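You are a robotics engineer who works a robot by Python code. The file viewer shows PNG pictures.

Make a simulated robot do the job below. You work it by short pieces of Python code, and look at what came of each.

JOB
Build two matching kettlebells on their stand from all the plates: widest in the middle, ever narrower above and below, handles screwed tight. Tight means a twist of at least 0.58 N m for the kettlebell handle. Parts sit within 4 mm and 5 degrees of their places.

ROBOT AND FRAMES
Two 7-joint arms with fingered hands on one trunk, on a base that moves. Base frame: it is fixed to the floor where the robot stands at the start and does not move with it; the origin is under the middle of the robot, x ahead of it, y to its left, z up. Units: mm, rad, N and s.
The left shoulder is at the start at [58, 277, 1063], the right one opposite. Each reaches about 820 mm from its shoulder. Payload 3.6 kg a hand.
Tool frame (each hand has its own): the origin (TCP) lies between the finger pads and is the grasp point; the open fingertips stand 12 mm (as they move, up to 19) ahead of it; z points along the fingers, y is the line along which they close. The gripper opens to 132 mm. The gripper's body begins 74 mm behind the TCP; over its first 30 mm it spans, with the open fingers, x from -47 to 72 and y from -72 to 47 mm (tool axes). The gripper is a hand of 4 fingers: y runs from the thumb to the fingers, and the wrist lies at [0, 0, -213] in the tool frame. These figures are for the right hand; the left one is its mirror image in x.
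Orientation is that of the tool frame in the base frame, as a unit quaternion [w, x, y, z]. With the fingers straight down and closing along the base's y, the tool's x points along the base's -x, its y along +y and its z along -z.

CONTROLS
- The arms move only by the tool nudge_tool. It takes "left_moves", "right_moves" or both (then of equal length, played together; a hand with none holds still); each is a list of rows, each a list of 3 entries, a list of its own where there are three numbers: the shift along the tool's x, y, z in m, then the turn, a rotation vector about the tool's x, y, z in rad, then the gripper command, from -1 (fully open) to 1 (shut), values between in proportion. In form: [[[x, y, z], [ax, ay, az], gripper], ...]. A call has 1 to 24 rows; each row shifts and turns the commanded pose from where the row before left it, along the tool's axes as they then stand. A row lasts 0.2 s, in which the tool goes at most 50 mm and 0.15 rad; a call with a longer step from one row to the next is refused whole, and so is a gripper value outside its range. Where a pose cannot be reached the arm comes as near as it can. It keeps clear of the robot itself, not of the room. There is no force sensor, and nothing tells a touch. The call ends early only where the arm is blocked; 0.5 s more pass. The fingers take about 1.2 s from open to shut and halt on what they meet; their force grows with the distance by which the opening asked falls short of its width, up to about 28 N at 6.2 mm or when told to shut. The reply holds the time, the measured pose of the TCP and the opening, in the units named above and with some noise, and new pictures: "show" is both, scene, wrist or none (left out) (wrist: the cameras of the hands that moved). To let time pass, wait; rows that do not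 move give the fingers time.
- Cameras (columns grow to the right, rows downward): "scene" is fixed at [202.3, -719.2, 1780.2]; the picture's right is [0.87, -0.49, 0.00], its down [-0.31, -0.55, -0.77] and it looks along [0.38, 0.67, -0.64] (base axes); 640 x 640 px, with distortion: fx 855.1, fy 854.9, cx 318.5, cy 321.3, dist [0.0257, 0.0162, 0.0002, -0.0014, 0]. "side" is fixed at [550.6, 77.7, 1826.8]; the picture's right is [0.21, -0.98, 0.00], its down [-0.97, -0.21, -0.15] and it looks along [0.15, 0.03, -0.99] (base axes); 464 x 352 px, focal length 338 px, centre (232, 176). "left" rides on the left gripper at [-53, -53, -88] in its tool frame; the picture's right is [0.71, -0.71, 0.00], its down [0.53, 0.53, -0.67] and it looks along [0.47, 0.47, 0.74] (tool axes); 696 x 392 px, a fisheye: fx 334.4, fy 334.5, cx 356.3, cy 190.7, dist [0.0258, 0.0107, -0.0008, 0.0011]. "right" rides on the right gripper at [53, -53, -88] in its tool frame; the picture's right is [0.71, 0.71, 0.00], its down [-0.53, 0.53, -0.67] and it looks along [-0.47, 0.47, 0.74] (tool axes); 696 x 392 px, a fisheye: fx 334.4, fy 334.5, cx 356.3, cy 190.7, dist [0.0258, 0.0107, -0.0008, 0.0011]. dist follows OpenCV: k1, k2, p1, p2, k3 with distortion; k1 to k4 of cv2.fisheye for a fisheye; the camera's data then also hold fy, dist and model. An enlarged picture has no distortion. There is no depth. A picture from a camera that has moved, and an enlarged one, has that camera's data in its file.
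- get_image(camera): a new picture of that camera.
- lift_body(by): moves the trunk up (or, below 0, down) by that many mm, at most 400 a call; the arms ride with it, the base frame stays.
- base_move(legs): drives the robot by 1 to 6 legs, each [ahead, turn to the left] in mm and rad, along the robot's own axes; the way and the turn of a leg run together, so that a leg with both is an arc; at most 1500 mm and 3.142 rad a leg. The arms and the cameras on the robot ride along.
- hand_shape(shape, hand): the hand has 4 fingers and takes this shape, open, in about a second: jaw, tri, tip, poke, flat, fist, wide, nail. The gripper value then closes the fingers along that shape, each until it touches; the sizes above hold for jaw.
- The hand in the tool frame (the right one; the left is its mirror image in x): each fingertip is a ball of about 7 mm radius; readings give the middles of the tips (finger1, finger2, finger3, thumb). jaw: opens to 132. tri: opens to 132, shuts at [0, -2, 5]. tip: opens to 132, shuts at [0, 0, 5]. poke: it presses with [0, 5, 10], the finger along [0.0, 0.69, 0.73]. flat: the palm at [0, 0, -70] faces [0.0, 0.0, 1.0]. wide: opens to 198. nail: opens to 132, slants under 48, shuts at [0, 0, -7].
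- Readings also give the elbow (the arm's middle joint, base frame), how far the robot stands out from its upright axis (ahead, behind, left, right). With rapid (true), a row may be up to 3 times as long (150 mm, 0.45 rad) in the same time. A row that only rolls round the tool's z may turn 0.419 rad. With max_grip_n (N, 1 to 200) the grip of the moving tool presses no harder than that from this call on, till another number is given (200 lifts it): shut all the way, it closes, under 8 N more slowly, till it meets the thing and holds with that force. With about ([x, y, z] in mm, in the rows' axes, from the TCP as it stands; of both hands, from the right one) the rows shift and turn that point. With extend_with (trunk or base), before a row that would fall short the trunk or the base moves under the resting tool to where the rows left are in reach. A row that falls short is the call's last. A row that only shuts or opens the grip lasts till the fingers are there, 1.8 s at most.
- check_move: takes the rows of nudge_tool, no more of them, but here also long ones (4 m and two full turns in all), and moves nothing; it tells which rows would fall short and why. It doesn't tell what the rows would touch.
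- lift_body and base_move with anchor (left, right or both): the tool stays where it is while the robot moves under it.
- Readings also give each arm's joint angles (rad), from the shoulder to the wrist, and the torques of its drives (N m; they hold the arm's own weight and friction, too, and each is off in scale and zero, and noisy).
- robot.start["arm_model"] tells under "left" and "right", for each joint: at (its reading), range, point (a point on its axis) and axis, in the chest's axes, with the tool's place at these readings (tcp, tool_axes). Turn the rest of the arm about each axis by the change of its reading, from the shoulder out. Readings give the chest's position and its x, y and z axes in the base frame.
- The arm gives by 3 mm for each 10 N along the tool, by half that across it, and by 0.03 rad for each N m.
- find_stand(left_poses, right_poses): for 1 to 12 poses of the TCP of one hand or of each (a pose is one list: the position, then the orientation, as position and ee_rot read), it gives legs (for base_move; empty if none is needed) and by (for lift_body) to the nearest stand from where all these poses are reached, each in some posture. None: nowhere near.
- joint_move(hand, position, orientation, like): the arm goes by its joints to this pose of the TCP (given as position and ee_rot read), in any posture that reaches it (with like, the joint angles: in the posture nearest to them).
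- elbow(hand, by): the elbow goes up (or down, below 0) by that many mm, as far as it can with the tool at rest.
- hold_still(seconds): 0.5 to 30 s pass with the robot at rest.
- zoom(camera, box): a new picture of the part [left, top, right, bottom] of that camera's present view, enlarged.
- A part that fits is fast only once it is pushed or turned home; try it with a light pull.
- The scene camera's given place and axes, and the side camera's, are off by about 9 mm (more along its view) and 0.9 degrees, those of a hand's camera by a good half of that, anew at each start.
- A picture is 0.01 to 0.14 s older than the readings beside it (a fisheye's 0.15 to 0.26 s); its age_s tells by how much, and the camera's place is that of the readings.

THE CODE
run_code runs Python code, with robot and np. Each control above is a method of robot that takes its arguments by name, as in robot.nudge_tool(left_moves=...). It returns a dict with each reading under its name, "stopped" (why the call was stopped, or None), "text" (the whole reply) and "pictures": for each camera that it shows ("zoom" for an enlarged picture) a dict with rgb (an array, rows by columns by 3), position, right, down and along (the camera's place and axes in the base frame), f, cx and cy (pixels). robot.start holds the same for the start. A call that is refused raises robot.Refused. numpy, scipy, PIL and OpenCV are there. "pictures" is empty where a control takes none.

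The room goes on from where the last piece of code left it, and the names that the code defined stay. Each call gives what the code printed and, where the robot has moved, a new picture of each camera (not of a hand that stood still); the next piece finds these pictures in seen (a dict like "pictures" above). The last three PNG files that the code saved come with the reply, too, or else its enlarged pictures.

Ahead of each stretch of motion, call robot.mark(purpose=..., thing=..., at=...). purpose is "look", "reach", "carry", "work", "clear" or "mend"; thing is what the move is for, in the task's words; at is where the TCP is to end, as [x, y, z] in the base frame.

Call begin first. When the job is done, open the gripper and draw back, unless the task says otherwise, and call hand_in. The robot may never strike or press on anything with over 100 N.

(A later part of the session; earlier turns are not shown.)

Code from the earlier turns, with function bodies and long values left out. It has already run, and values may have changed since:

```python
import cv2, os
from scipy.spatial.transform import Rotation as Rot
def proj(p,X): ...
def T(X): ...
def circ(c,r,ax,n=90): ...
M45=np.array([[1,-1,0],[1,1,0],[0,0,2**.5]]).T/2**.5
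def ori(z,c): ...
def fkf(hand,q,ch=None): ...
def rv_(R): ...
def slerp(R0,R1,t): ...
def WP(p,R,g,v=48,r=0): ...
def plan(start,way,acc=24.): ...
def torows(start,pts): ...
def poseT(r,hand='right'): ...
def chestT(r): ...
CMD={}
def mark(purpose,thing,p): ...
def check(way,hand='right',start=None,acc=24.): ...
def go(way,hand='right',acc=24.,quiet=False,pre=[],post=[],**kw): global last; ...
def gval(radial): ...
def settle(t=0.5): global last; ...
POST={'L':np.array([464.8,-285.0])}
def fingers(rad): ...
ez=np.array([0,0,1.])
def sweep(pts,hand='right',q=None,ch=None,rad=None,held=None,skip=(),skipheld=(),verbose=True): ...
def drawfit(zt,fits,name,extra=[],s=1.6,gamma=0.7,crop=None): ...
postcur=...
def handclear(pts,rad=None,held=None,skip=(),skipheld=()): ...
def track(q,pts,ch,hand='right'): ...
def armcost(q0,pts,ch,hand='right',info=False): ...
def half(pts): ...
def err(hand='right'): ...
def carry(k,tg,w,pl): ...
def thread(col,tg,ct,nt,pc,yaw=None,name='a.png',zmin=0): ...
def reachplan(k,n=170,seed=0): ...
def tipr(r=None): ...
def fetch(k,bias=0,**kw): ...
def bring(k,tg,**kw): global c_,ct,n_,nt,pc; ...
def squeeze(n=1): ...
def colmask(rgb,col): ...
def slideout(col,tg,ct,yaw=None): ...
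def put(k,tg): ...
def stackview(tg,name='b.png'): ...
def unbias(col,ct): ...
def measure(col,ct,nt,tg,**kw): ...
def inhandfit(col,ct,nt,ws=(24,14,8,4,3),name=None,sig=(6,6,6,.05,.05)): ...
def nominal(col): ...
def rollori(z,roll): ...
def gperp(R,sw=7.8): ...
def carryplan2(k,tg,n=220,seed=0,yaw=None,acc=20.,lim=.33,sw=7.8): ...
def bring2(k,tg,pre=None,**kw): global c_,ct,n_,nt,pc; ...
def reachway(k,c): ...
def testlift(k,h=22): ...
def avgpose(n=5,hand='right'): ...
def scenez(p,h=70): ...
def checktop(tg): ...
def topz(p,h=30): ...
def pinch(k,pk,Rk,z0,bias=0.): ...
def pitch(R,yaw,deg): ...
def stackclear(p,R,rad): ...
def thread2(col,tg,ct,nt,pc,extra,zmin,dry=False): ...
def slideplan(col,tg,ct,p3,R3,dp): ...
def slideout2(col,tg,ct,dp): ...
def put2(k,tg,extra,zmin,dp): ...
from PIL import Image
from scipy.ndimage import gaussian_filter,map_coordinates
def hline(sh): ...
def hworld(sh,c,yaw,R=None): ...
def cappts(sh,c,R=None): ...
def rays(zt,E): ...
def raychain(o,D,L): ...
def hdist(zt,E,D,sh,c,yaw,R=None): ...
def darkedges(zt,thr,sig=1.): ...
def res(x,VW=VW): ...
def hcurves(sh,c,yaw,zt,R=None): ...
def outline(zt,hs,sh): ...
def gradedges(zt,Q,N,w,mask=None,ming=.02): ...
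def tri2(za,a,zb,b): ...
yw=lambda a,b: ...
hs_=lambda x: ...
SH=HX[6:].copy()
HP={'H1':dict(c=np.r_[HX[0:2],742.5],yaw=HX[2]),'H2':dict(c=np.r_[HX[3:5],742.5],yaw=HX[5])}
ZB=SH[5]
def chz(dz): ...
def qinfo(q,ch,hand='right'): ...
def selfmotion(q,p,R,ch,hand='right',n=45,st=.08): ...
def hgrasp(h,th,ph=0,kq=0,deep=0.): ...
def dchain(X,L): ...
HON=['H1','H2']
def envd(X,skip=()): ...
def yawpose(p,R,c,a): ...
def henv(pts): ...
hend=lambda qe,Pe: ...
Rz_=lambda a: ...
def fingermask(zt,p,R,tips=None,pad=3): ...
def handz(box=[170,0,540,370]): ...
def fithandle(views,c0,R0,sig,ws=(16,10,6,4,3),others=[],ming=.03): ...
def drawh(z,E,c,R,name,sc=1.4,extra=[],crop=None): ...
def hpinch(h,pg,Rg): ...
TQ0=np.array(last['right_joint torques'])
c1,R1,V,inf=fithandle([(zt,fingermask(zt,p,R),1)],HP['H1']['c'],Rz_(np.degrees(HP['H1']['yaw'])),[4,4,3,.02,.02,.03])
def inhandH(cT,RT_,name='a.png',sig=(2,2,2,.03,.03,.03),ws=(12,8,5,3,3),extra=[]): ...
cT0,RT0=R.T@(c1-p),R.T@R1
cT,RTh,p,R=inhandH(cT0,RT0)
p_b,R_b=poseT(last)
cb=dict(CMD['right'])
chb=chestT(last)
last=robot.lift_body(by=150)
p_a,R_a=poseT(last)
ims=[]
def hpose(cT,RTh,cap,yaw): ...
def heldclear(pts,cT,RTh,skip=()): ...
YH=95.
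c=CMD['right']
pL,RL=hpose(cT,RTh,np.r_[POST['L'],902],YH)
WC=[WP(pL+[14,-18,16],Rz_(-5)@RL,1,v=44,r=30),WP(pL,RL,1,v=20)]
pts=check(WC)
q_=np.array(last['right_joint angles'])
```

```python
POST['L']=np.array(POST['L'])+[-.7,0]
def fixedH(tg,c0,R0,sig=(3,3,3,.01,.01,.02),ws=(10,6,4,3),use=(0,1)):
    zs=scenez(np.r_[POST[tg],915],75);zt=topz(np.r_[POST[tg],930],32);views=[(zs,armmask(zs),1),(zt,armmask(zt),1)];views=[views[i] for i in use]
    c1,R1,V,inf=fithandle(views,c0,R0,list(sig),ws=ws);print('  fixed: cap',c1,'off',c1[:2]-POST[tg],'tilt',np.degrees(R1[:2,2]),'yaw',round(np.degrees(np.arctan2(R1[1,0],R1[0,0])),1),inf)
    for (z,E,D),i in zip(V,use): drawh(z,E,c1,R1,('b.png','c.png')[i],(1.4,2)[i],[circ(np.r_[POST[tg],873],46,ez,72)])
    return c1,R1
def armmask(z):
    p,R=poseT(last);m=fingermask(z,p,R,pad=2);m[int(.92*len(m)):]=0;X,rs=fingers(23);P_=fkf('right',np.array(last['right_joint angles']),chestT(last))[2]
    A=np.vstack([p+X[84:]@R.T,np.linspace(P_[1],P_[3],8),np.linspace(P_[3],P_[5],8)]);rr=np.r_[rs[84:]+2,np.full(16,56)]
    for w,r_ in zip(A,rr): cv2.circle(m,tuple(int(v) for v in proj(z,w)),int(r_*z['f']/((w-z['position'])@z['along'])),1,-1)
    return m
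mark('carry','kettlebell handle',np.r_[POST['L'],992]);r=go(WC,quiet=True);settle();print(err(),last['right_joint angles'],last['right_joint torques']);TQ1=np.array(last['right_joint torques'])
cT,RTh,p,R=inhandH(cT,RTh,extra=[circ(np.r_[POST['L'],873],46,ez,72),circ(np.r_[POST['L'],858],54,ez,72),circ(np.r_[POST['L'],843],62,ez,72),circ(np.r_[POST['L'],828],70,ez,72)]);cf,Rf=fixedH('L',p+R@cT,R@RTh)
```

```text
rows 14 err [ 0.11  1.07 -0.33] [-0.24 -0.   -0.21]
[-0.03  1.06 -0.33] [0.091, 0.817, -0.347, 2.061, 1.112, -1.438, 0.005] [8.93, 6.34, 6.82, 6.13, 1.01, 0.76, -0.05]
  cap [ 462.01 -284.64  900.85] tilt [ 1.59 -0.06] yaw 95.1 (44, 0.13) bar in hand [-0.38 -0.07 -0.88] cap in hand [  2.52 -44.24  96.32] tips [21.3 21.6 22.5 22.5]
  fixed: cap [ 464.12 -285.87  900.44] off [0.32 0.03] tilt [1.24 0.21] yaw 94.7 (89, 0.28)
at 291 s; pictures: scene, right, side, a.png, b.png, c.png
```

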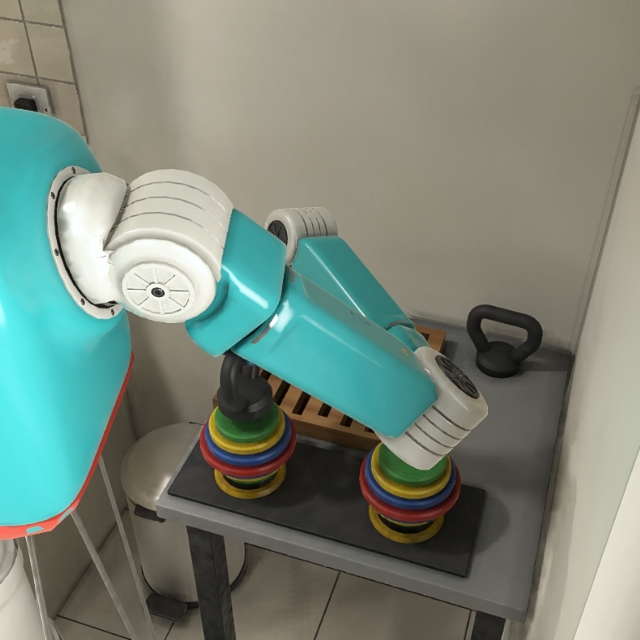

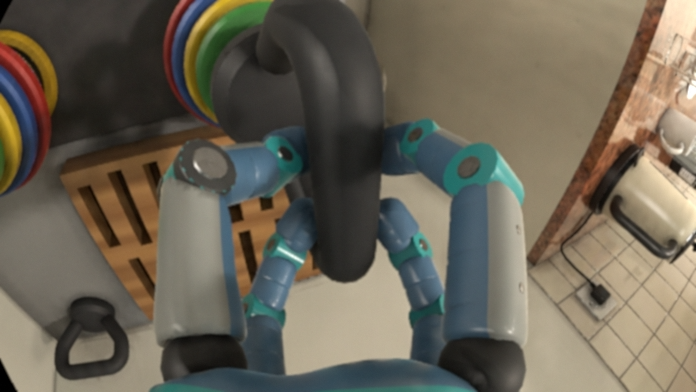

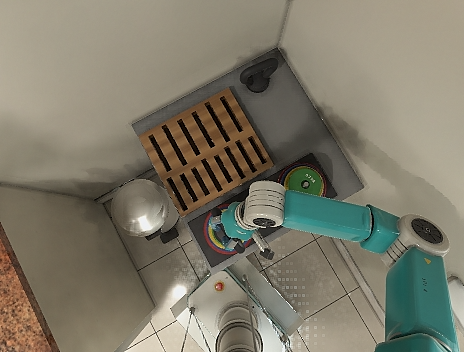

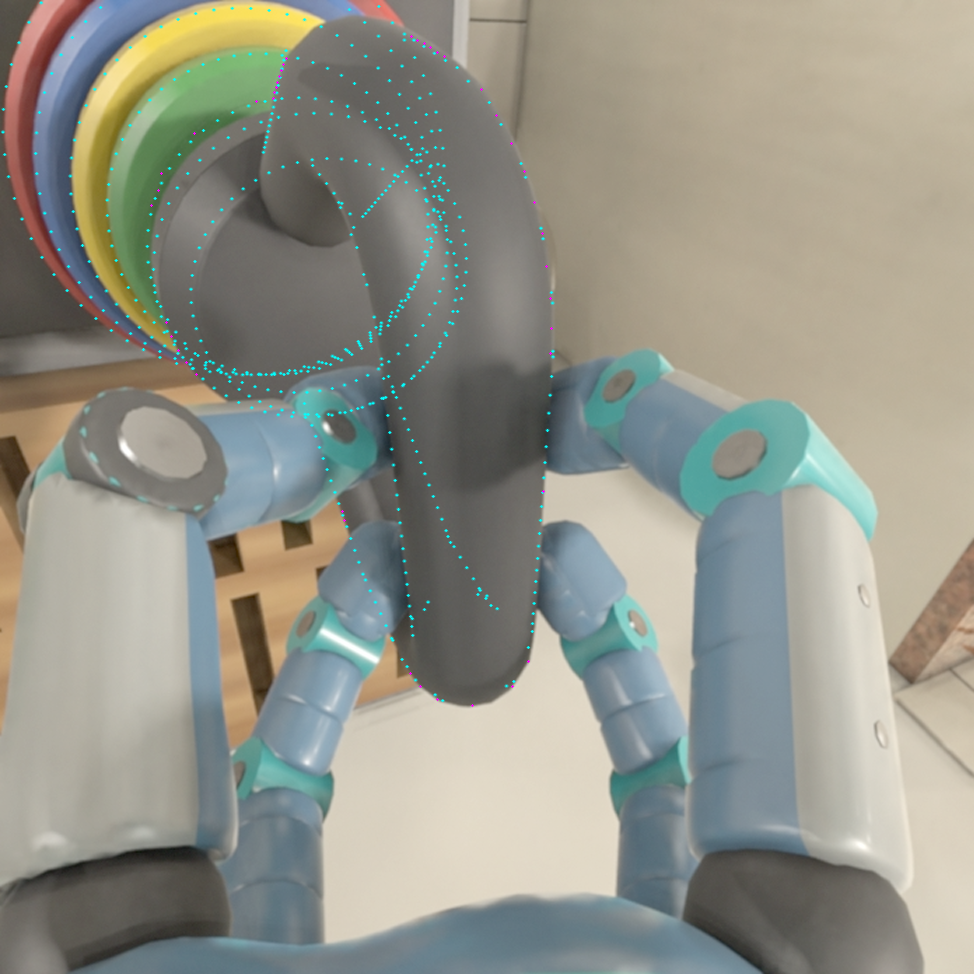

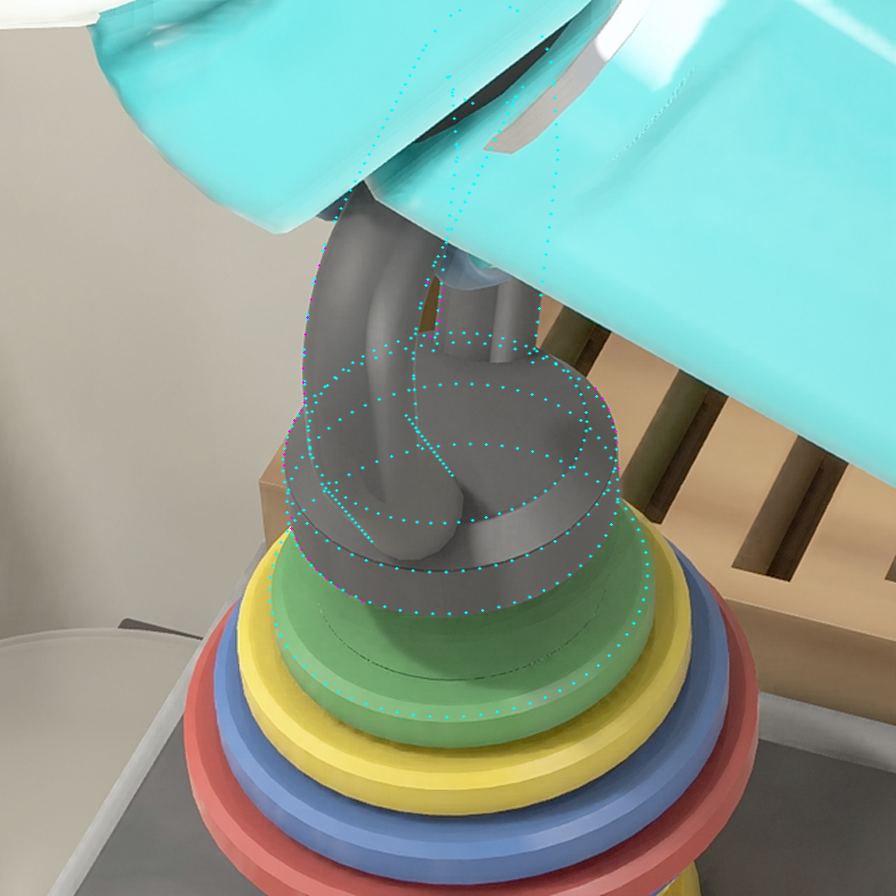

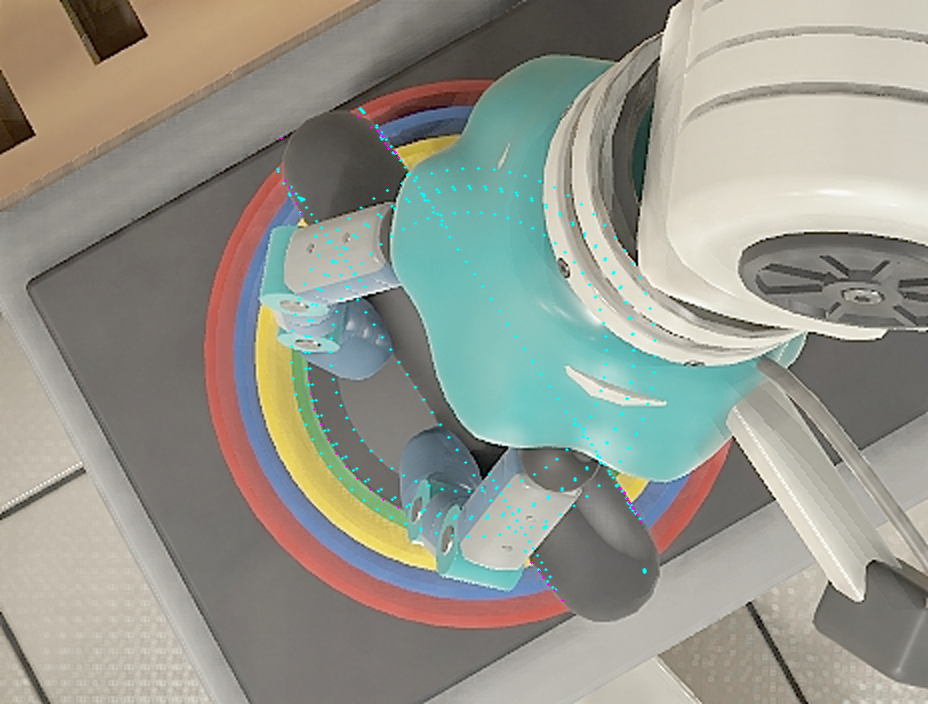

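```python
RTh=RL.T@Rz_(YH);cT=RL.T@(np.r_[464.5,-285.9,902]-pL);print(M45.T@cT)
def gradedges(zt,Q,N,w,mask=None,ming=.02):
    a=gaussian_filter(zt['rgb'].astype(float),(.8,.8,0))+8;g=np.log(a.max(2))+1.0*np.log(a.max(2)/a.min(2));ts=np.arange(-w-1,w+1.01,.25);S=Q[:,None]+N[:,None]*ts[None,:,None];V=map_coordinates(g,[S[...,1],S[...,0]],order=1,mode='nearest');G=V[:,8:]-V[:,:-8]
    i=G.argmax(1);E=Q+N*ts[4:-4][i][:,None];hh,ww=g.shape;ok=(G.max(1)>ming)&(i>0)&(i<G.shape[1]-1)&(E[:,0]>2)&(E[:,1]>2)&(E[:,0]<ww-3)&(E[:,1]<hh-3);E=E[ok]
    return E if mask is None else E[mask[E[:,1].astype(int),E[:,0].astype(int)]==0]
def wrench(ref,r=None):
    "change of the force and moment (at the TCP, table axes) that the hand exerts"
    r=r or last;q=np.array(r['right_joint angles']);tcp,Rt,P_,A_=fkf('right',q,chestT(r));J=np.r_[np.cross(A_,(tcp-P_)/1000).T,A_.T];Wt=1/np.array([.6,.6,.5,.4,.12,.12,.06]);pri=np.diag([1/30]*3+[1/1.]*3)
    return np.linalg.lstsq(np.r_[J.T*Wt[:,None],pri],np.r_[(np.array(r['right_joint torques'])-ref)*Wt,np.zeros(6)],rcond=None)[0]
cf,Rf=fixedH('L',p+R@cT,R@RTh)
c=CMD['right'];off=0.5*(cf-np.r_[POST['L'],0]-[0,0,902])+0.5*(poseT(last)[0]+poseT(last)[1]@cT-np.r_[POST['L'],902]);print('off',off)
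c['p']=hpose(cT,RTh,np.r_[POST['L'],902],YH)[0]+off*[.8,.8,1]
r=go([WP(*hpose(cT,RTh,np.r_[POST['L'],886],YH),1,v=6)],quiet=True);print(err(),wrench(TQ1),tipr())
p,R=poseT(last);cf,Rf=fixedH('L',p+R@cT,R@RTh)
```

```text
[  0.87 -44.79  96.54]
  fixed: cap [ 464.45 -286.01  900.4 ] off [ 0.65 -0.11] tilt [-0.35  0.1 ] yaw 94.9 (122, 0.28)
off [ 0.66  0.25 -0.96]
   rows 3 err [0.22 1.46 0.77] [-0.17  0.08 -0.19]
[0.19 1.13 0.59] [ 0.26 -0.04 -0.16  0.   -0.02 -0.01] [21.3 21.6 22.5 22.5]
  fixed: cap [ 463.65 -287.05  886.  ] off [-0.15 -1.15] tilt [-0.57  0.26] yaw 94.9 (130, 0.3)
at 293 s; pictures: scene, right, side, b.png, c.png
```

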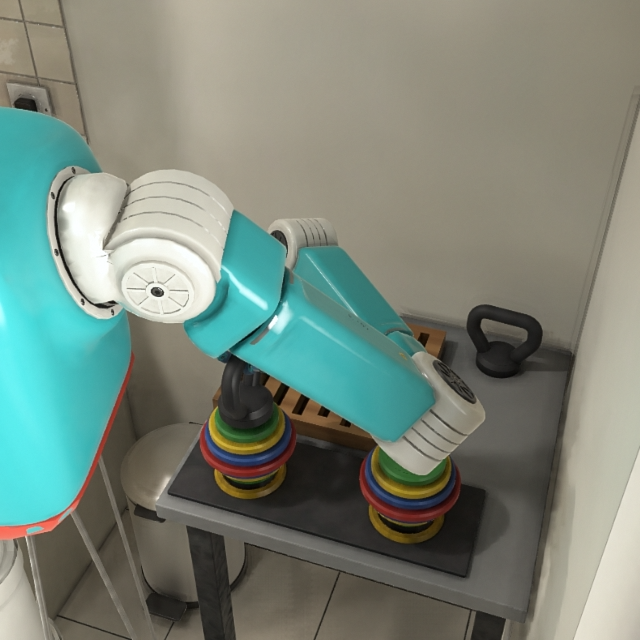

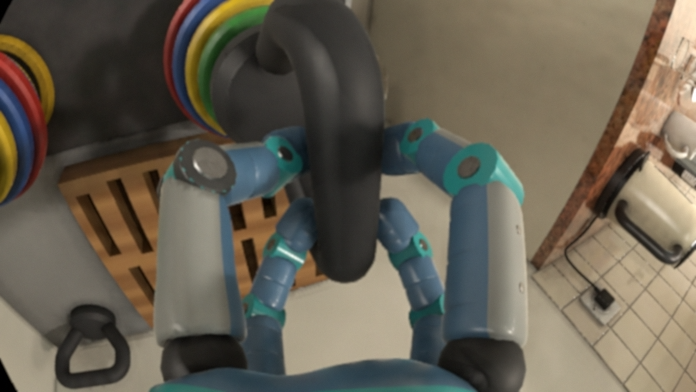

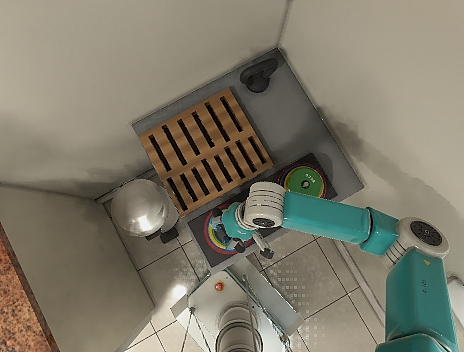

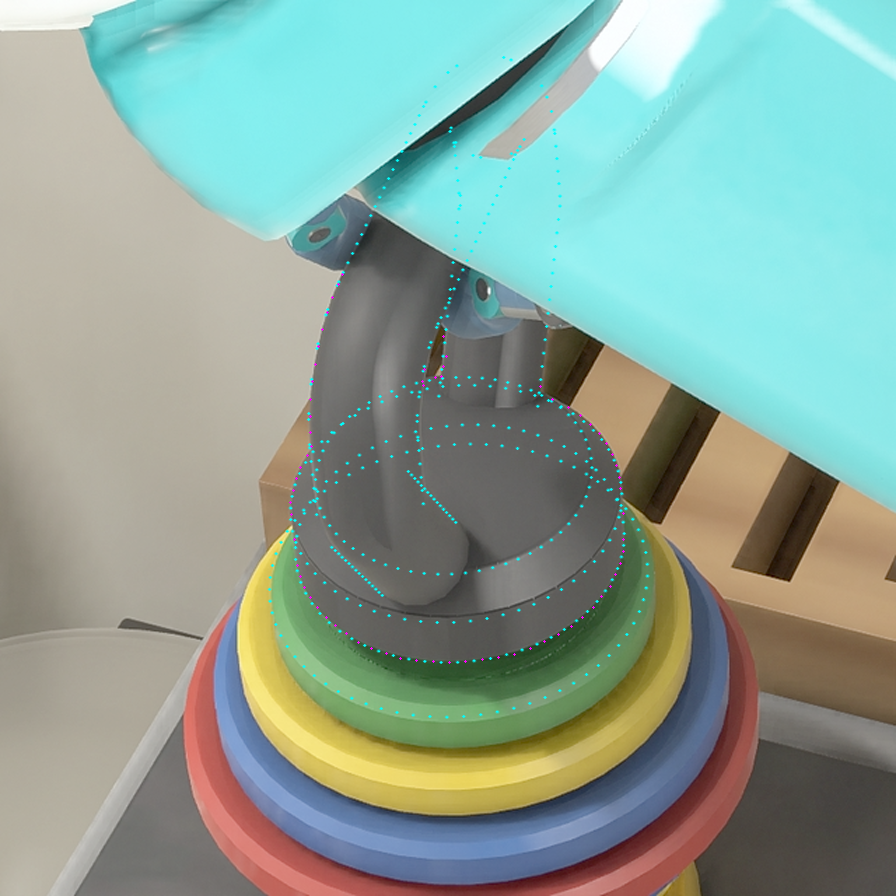

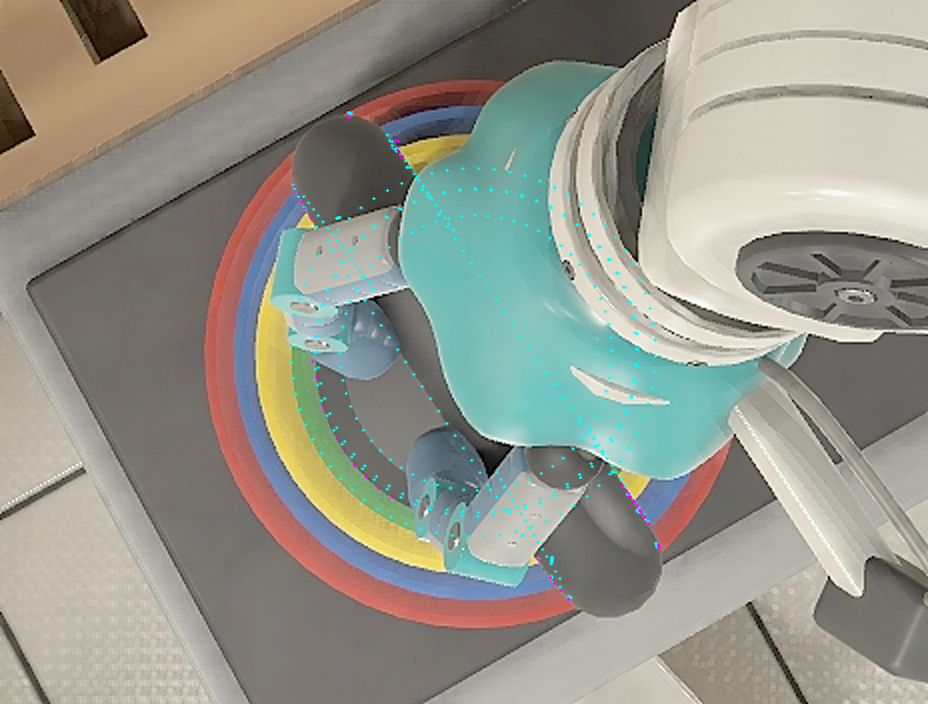

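```python
r=go([WP(*hpose(cT,RTh,np.r_[POST['L']+[0,.4],881],YH),1,v=5)],quiet=True);print(err(),wrench(TQ1),tipr())
p,R=poseT(last);cf,Rf=fixedH('L',p+R@cT,R@RTh)
```

```text
rows 2 err [-1.72  0.37 -0.63] [-0.16 -0.1  -0.11]
[-1.4  -0.04  0.11] [-1.69  0.07 -1.41 -0.13 -0.19 -0.18] [21.3 21.6 22.5 22.5]
  fixed: cap [ 463.93 -287.16  881.32] off [ 0.13 -1.26] tilt [-0.69 -0.1 ] yaw 94.7 (133, 0.19)
at 293 s; pictures: scene, right, side, b.png, c.png
```

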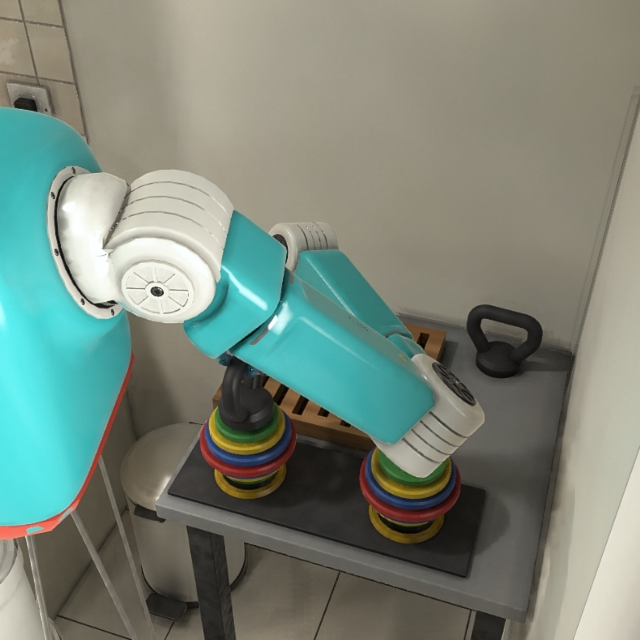

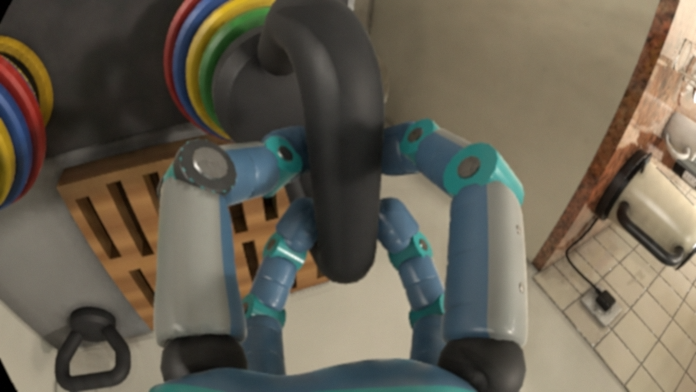

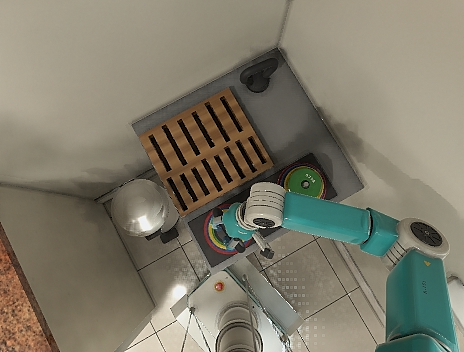

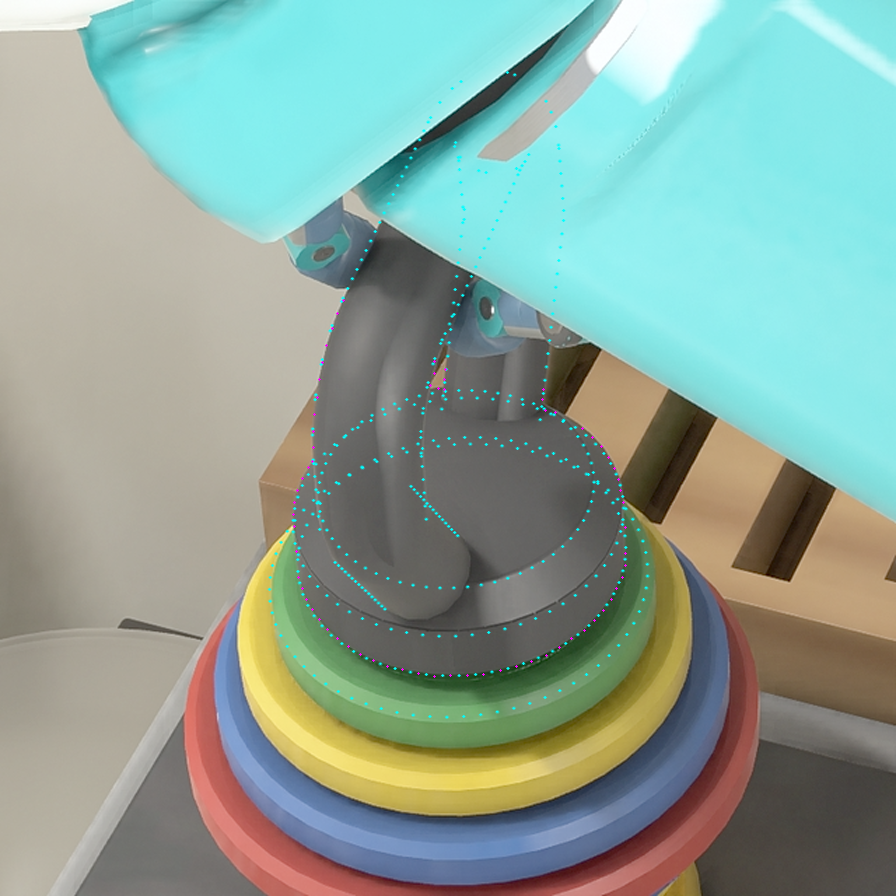

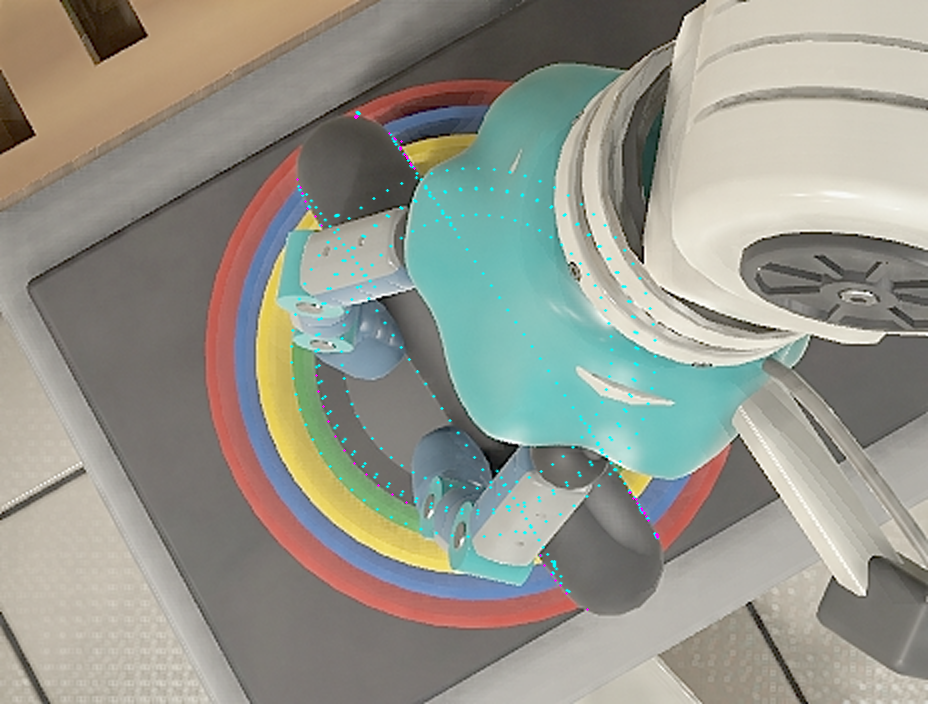

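```python
def turnpts(tg,y0,y1,z0,z1,n,off=(0,0)):
    t=np.linspace(0,1,n+1)[1:];e=.2;s=np.where(t<e,t*t/(2*e*(1-e)),np.where(t>1-e,1-(1-t)**2/(2*e*(1-e)),(t-e/2)/(1-e)))
    return [(*hpose(cT,RTh,np.r_[POST[tg]+off,z0+(z1-z0)*a],y0+(y1-y0)*a),1.) for a in s]
pre=[(*hpose(cT,RTh,np.r_[POST['L']+[0,.4],879],YH),1.)];pts=pre+turnpts('L',YH,YH-112,879,878.4,17,(0,.4))
q_=np.array(last['right_joint angles']);inf=armcost(q_,pts,chestT(last),info=True);print(inf,robot.check_move(right_moves=torows(CMD['right'],pts))['text'].split('\n')[0]);print(max(np.linalg.norm(r_[1]) for r_ in torows(CMD['right'],pts)))
if inf['margin'].min()>.03 and inf['torso']>15:
    mark('work','kettlebell handle',pts[-1][0]);r=go([],pre=pts,quiet=True);YH-=112;settle();print(err(),last['right_joint angles'],last['right_joint torques'],tipr())
    p,R=poseT(last);cf,Rf=fixedH('L',np.r_[POST['L'],881],Rz_(YH));_=inhandH(cT,RTh)
```

```text
{'margin': array([0.98, 0.51, 2.19, 0.26, 1.78, 0.27, 1.44]), 'edge': -642, 'torso': 28, 'arm': 244, 'dqmax': np.float64(0.14), 'qend': array([-0.14,  0.11, -0.33,  2.19, -0.27, -1.73,  1.56]), 'elbow': array([ 150., -405., 1077.])} every row is in reach
0.14373299722306287
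   rows 18 err [ 0.72  1.01 -0.53] [-0.24  0.16  0.16]
[ 0.65  1.07 -0.43] [-0.143, 0.108, -0.332, 2.203, -0.269, -1.742, 1.552] [5.69, -2.58, -0.6, 7.41, 0.09, 0.83, 0.06] [21.3 21.6 21.  22.5]
  fixed: cap [ 462.72 -287.4   881.55] off [-1.08 -1.5 ] tilt [-0.06  0.05] yaw -16.4 (116, 0.23)
  cap [ 464.9  -287.22  879.81] tilt [-0.24 -0.17] yaw -16.5 (51, 0.1) bar in hand [ 0.13  0.08 -0.92] cap in hand [  1.12 -44.32  96.21] tips [21.3 21.6 21.  22.5]
at 298 s; pictures: scene, right, side, b.png, c.png, a.png
```

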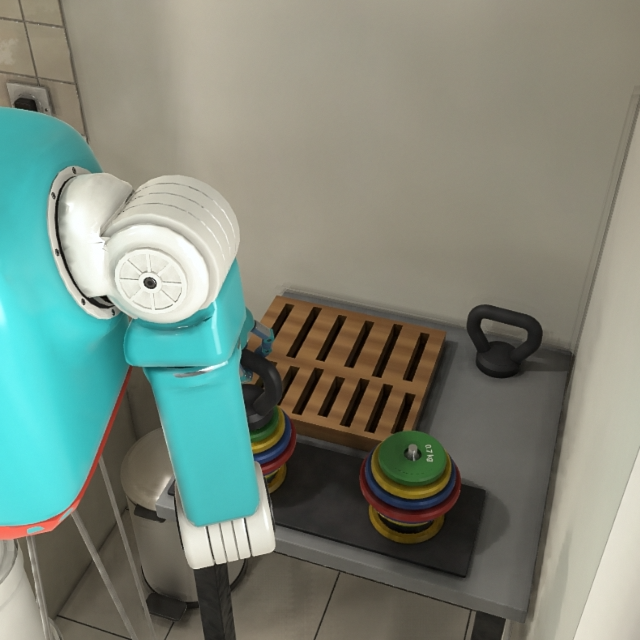

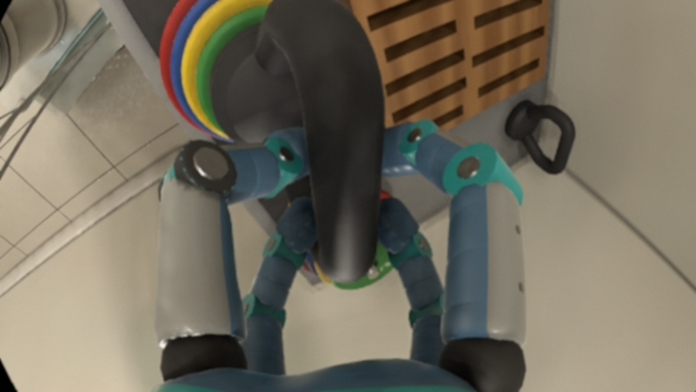

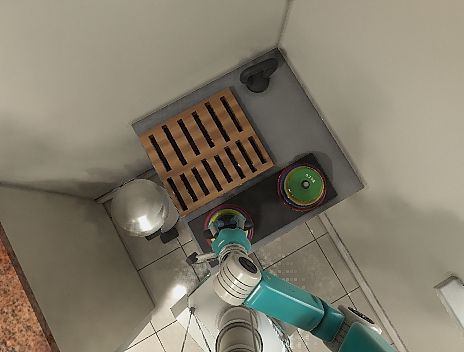

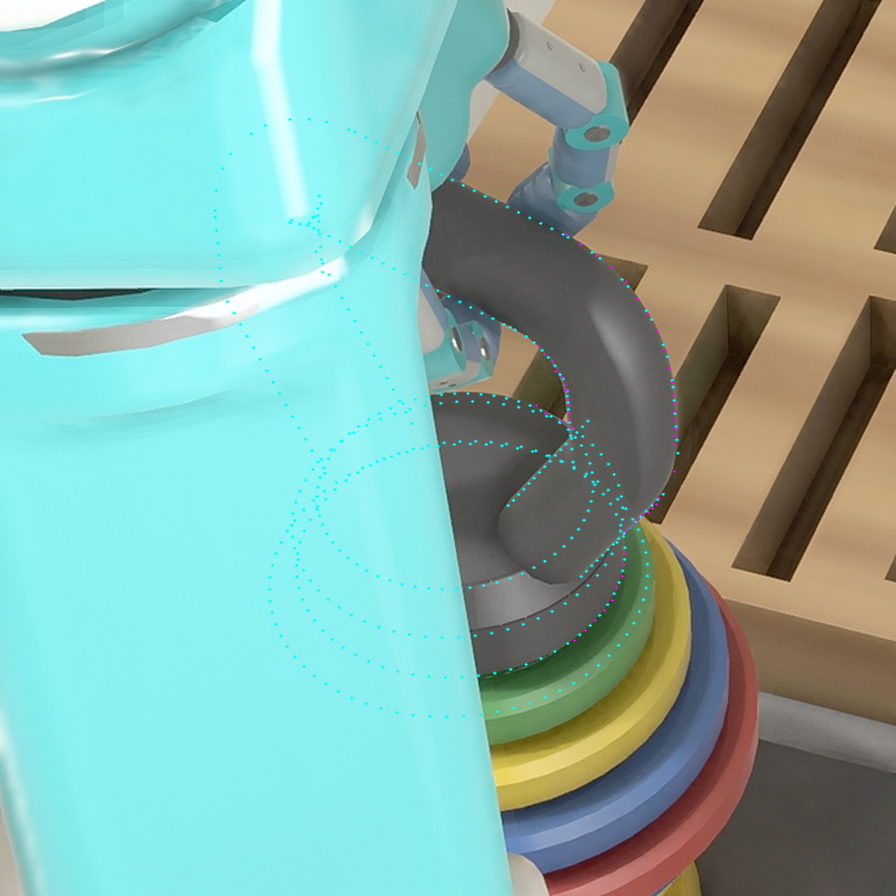

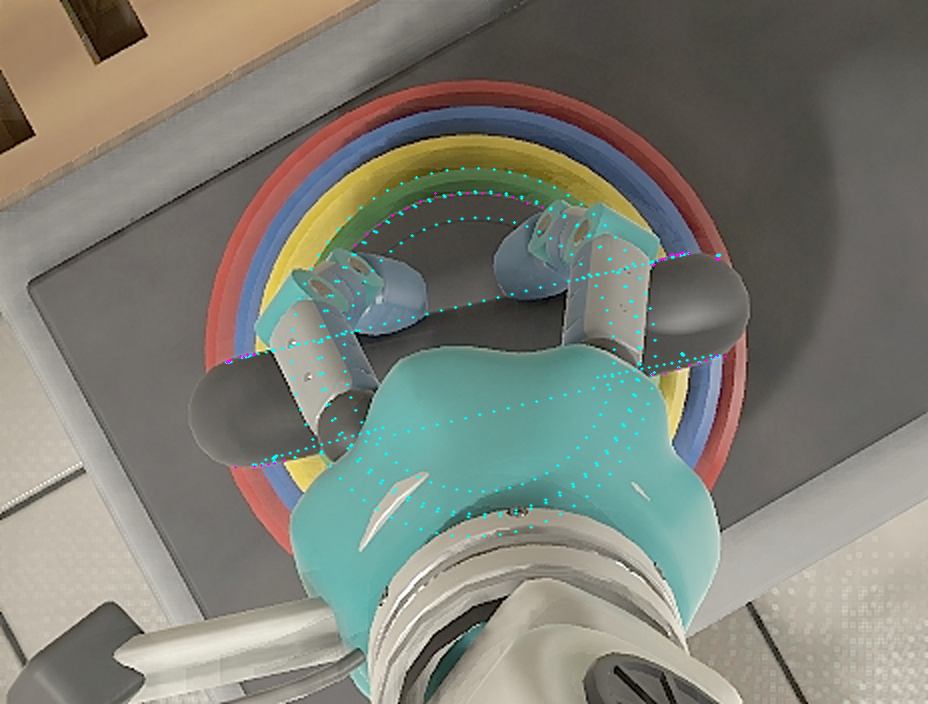

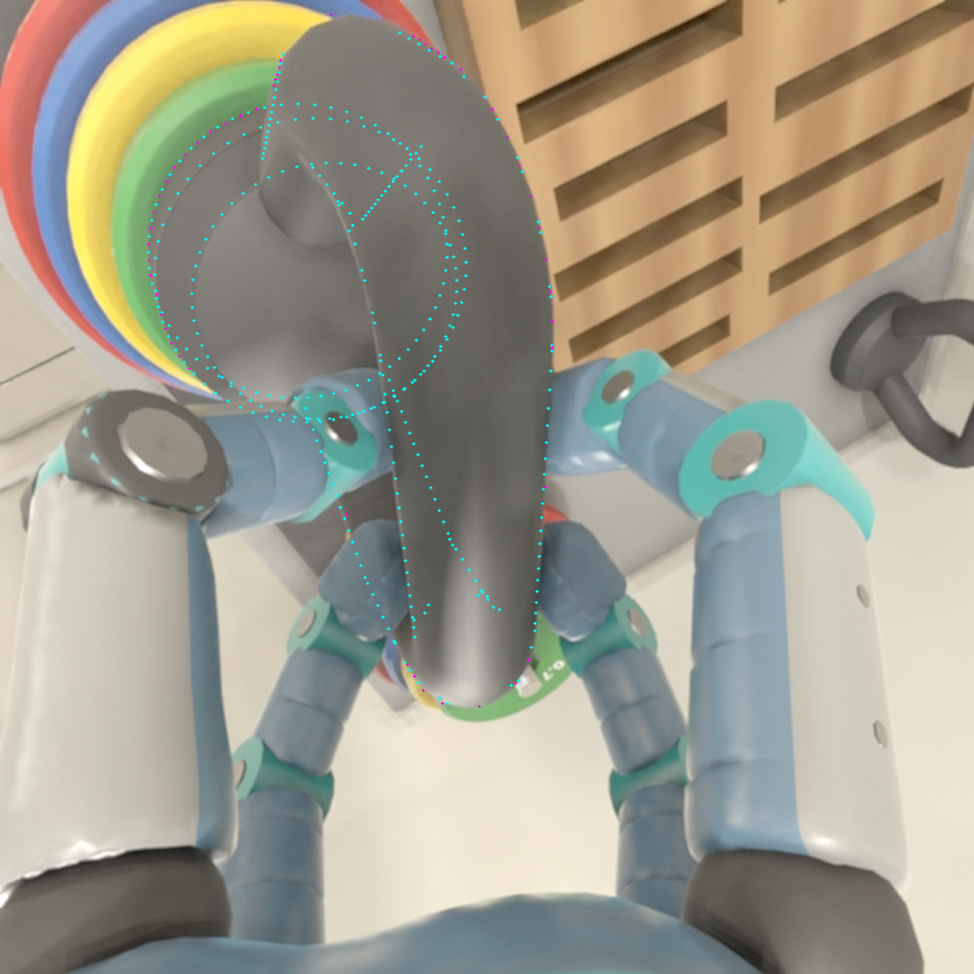

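```python
cz,_=fixedH('L',np.r_[POST['L']+[0,-1.2],881],Rz_(YH),sig=(.05,.05,5,.001,.001,.03))
print(wrench(TQ1))
def down(al): a=np.radians(al);return ori([0,0,-1],[np.cos(a),np.sin(a),0])
c=CMD['right'];q_=np.array(last['right_joint angles']);ch=chestT(last);pb=np.r_[POST['L'],881+ZB]
for al in(73.5,110,140):
    wy=[WP(c['p']-c['R'][:,2]*24,slerp(c['R'],down(73.5),.3),gval(36),v=20,r=10),WP(pb+[0,0,32],down(al),gval(36))];pts=plan(c,wy);inf=armcost(q_,pts,ch,info=True);print(al,len(pts),inf)
q=inf['qend'];pts=[(pb+[0,0,32],down(a),0) for a in np.arange(140,440,10.)];Qs,Ps,As=track(q,pts,ch)
for i in range(0,len(pts),3): mg,edge,tor,el=qinfo(Qs[i],ch);print('    al',140+i*10,Qs[i].round(2),mg.min().round(2),int(mg.argmin())+1,round(edge),round(tor),el.round())
```

```text
fixed: cap [ 463.77 -287.12  880.78] off [-0.03 -1.22] tilt [0.01 0.01] yaw -17.3 (99, 0.38)
[-22.42  22.35   0.61  -4.78  -4.58  -1.63]
73.5 6 {'margin': array([ 1.03,  0.43,  2.25,  0.28,  2.62, -0.21,  1.47]), 'edge': -465, 'torso': 26, 'arm': 232, 'dqmax': np.float64(0.12), 'qend': array([ 0.12,  0.03, -0.03,  2.1 ,  0.04, -2.22,  1.41]), 'elbow': array([ 230., -366., 1083.])}
110 9 {'margin': array([ 1.03,  0.48,  2.25,  0.27,  2.58, -0.18,  1.47]), 'edge': -480, 'torso': 25, 'arm': 238, 'dqmax': np.float64(0.09), 'qend': array([ 0.14,  0.21, -0.15,  2.1 ,  0.29, -2.18,  1.02]), 'elbow': array([ 249., -417., 1090.])}
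140 12 {'margin': array([ 1.03,  0.48,  2.26,  0.27,  2.39, -0.11,  1.47]), 'edge': -524, 'torso': 25, 'arm': 232, 'dqmax': np.float64(0.1), 'qend': array([ 0.17,  0.37, -0.26,  2.1 ,  0.47, -2.12,  0.68]), 'elbow': array([ 268., -457., 1104.])}
    al 140 [ 0.17  0.37 -0.26  2.1   0.47 -2.12  0.68] -0.11 6 -524 94 [ 268. -457. 1104.]
    al 170 [ 0.21  0.5  -0.36  2.11  0.62 -2.04  0.31] -0.04 6 -556 113 [ 287. -488. 1123.]
    al 200 [ 0.26  0.63 -0.46  2.11  0.74 -1.95 -0.1 ] 0.05 6 -582 129 [ 307. -513. 1145.]
    al 230 [ 0.32  0.73 -0.56  2.11  0.83 -1.86 -0.52] 0.14 6 -599 142 [ 325. -532. 1169.]
    al 260 [ 0.39  0.82 -0.66  2.12  0.91 -1.78 -0.97] 0.23 6 -610 151 [ 342. -545. 1192.]
    al 290 [ 0.45  0.89 -0.76  2.12  0.96 -1.69 -1.43] 0.31 6 -616 158 [ 357. -554. 1214.]
    al 320 [ 0.52  0.95 -0.85  2.12  1.   -1.62 -1.91] 0.39 6 -618 162 [ 369. -559. 1234.]
    al 350 [ 0.59  0.99 -0.94  2.13  1.04 -1.56 -2.39] 0.39 4 -618 165 [ 380. -562. 1252.]
    al 380 [ 0.65  1.03 -1.02  2.13  1.07 -1.5  -2.88] 0.12 7 -616 166 [ 389. -563. 1268.]
    al 410 [ 0.71  1.06 -1.1   2.13  1.09 -1.44 -3.37] -0.37 7 -617 167 [ 397. -563. 1282.]
at 298 s; pictures: b.png, c.png
```

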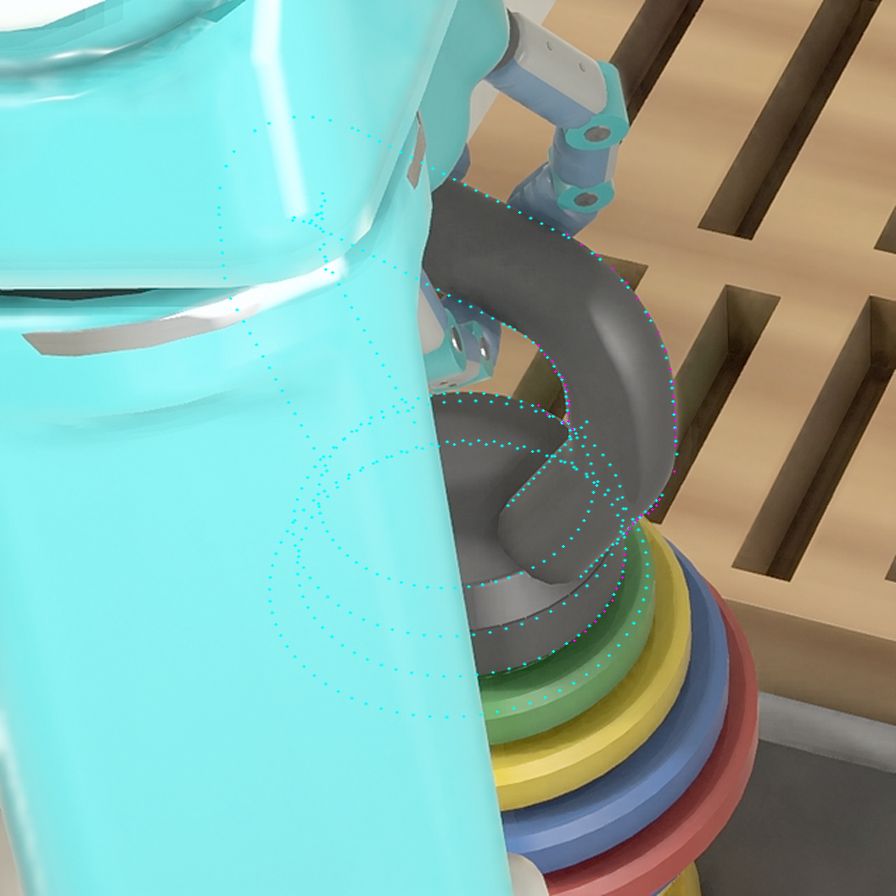

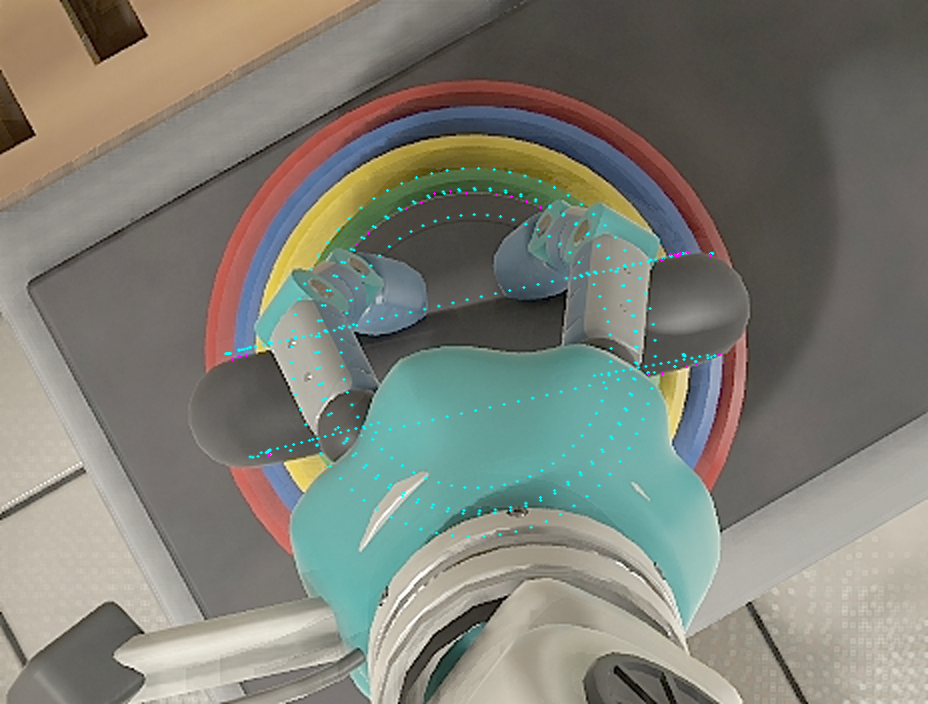

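```python
HP['H1']=dict(c=np.r_[POST['L'],880.8],yaw=np.radians(-17));HON.append('H1') if 'H1' not in HON else None
def rollpts(p,R,ang,g,vmax=.41,g1=None):
    "roll about tool z by ang (rad, + clockwise when pointing down), eased"
    n=int(np.ceil(abs(ang)/vmax+1));w=np.ones(n);w[0]=w[-1]=.5;s=np.cumsum(w)/w.sum();g1=g if g1 is None else g1
    return [(p,R@Rot.from_euler('z',ang*a).as_matrix(),g+(g1-g)*a) for a in s]
c=CMD['right'];e=err();z_=c['R'][:,2];g_=gval(35)
p1=c['p']-z_*34;pts=[(c['p'],c['R'],g_),(c['p']-z_*3,c['R'],g_),(c['p']-z_*20,c['R'],g_),(p1,c['R'],g_)]+rollpts(p1,c['R'],-np.radians(245),g_)
print({k:round(v) for k,v in handclear(pts[3:]).items() if v<60});print(robot.check_move(right_moves=torows(c,pts))['text'][:400]);Qs,Ps,As=track(np.array(last['right_joint angles']),pts,chestT(last));print('pinv',Qs[-1],Ps[-1,3])
mark('work','kettlebell handle',pb);r=go([],pre=pts,quiet=True);print(last['right_joint angles'],T(last['right_elbow']),last['clock'],tipr())
cz,Rh=fixedH('L',np.r_[POST['L']+[0,-1.2],881],Rz_(YH),sig=(2,2,3,.02,.02,.05))
```

```text
{'H1': 8}
every row is in reach
right fingertips at the last pose, as now bent (base frame): [[539.0, 70.0, 1016.0], [511.0, 72.0, 1005.0], [511.0, 101.0, 1010.0], [539.0, 100.0, 1022.0]]
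pinv [ 0.8   0.96 -1.44  2.34  0.52 -1.65 -1.35] [ 414.68 -532.99 1271.52]
   rows 16 err [-1.63  1.26 -0.89] [ 0.01 -0.11  0.42]
[0.798, 0.96, -1.436, 2.347, 0.515, -1.663, -1.349] [ 411.28 -530.24 1270.4 ] 302.3 [34.7 34.8 34.6 34.2]
  fixed: cap [ 462.73 -287.6   881.82] off [-1.07 -1.7 ] tilt [-0.1  -0.07] yaw -16.5 (213, 0.18)
at 302 s; pictures: scene, right, side, b.png, c.png
```

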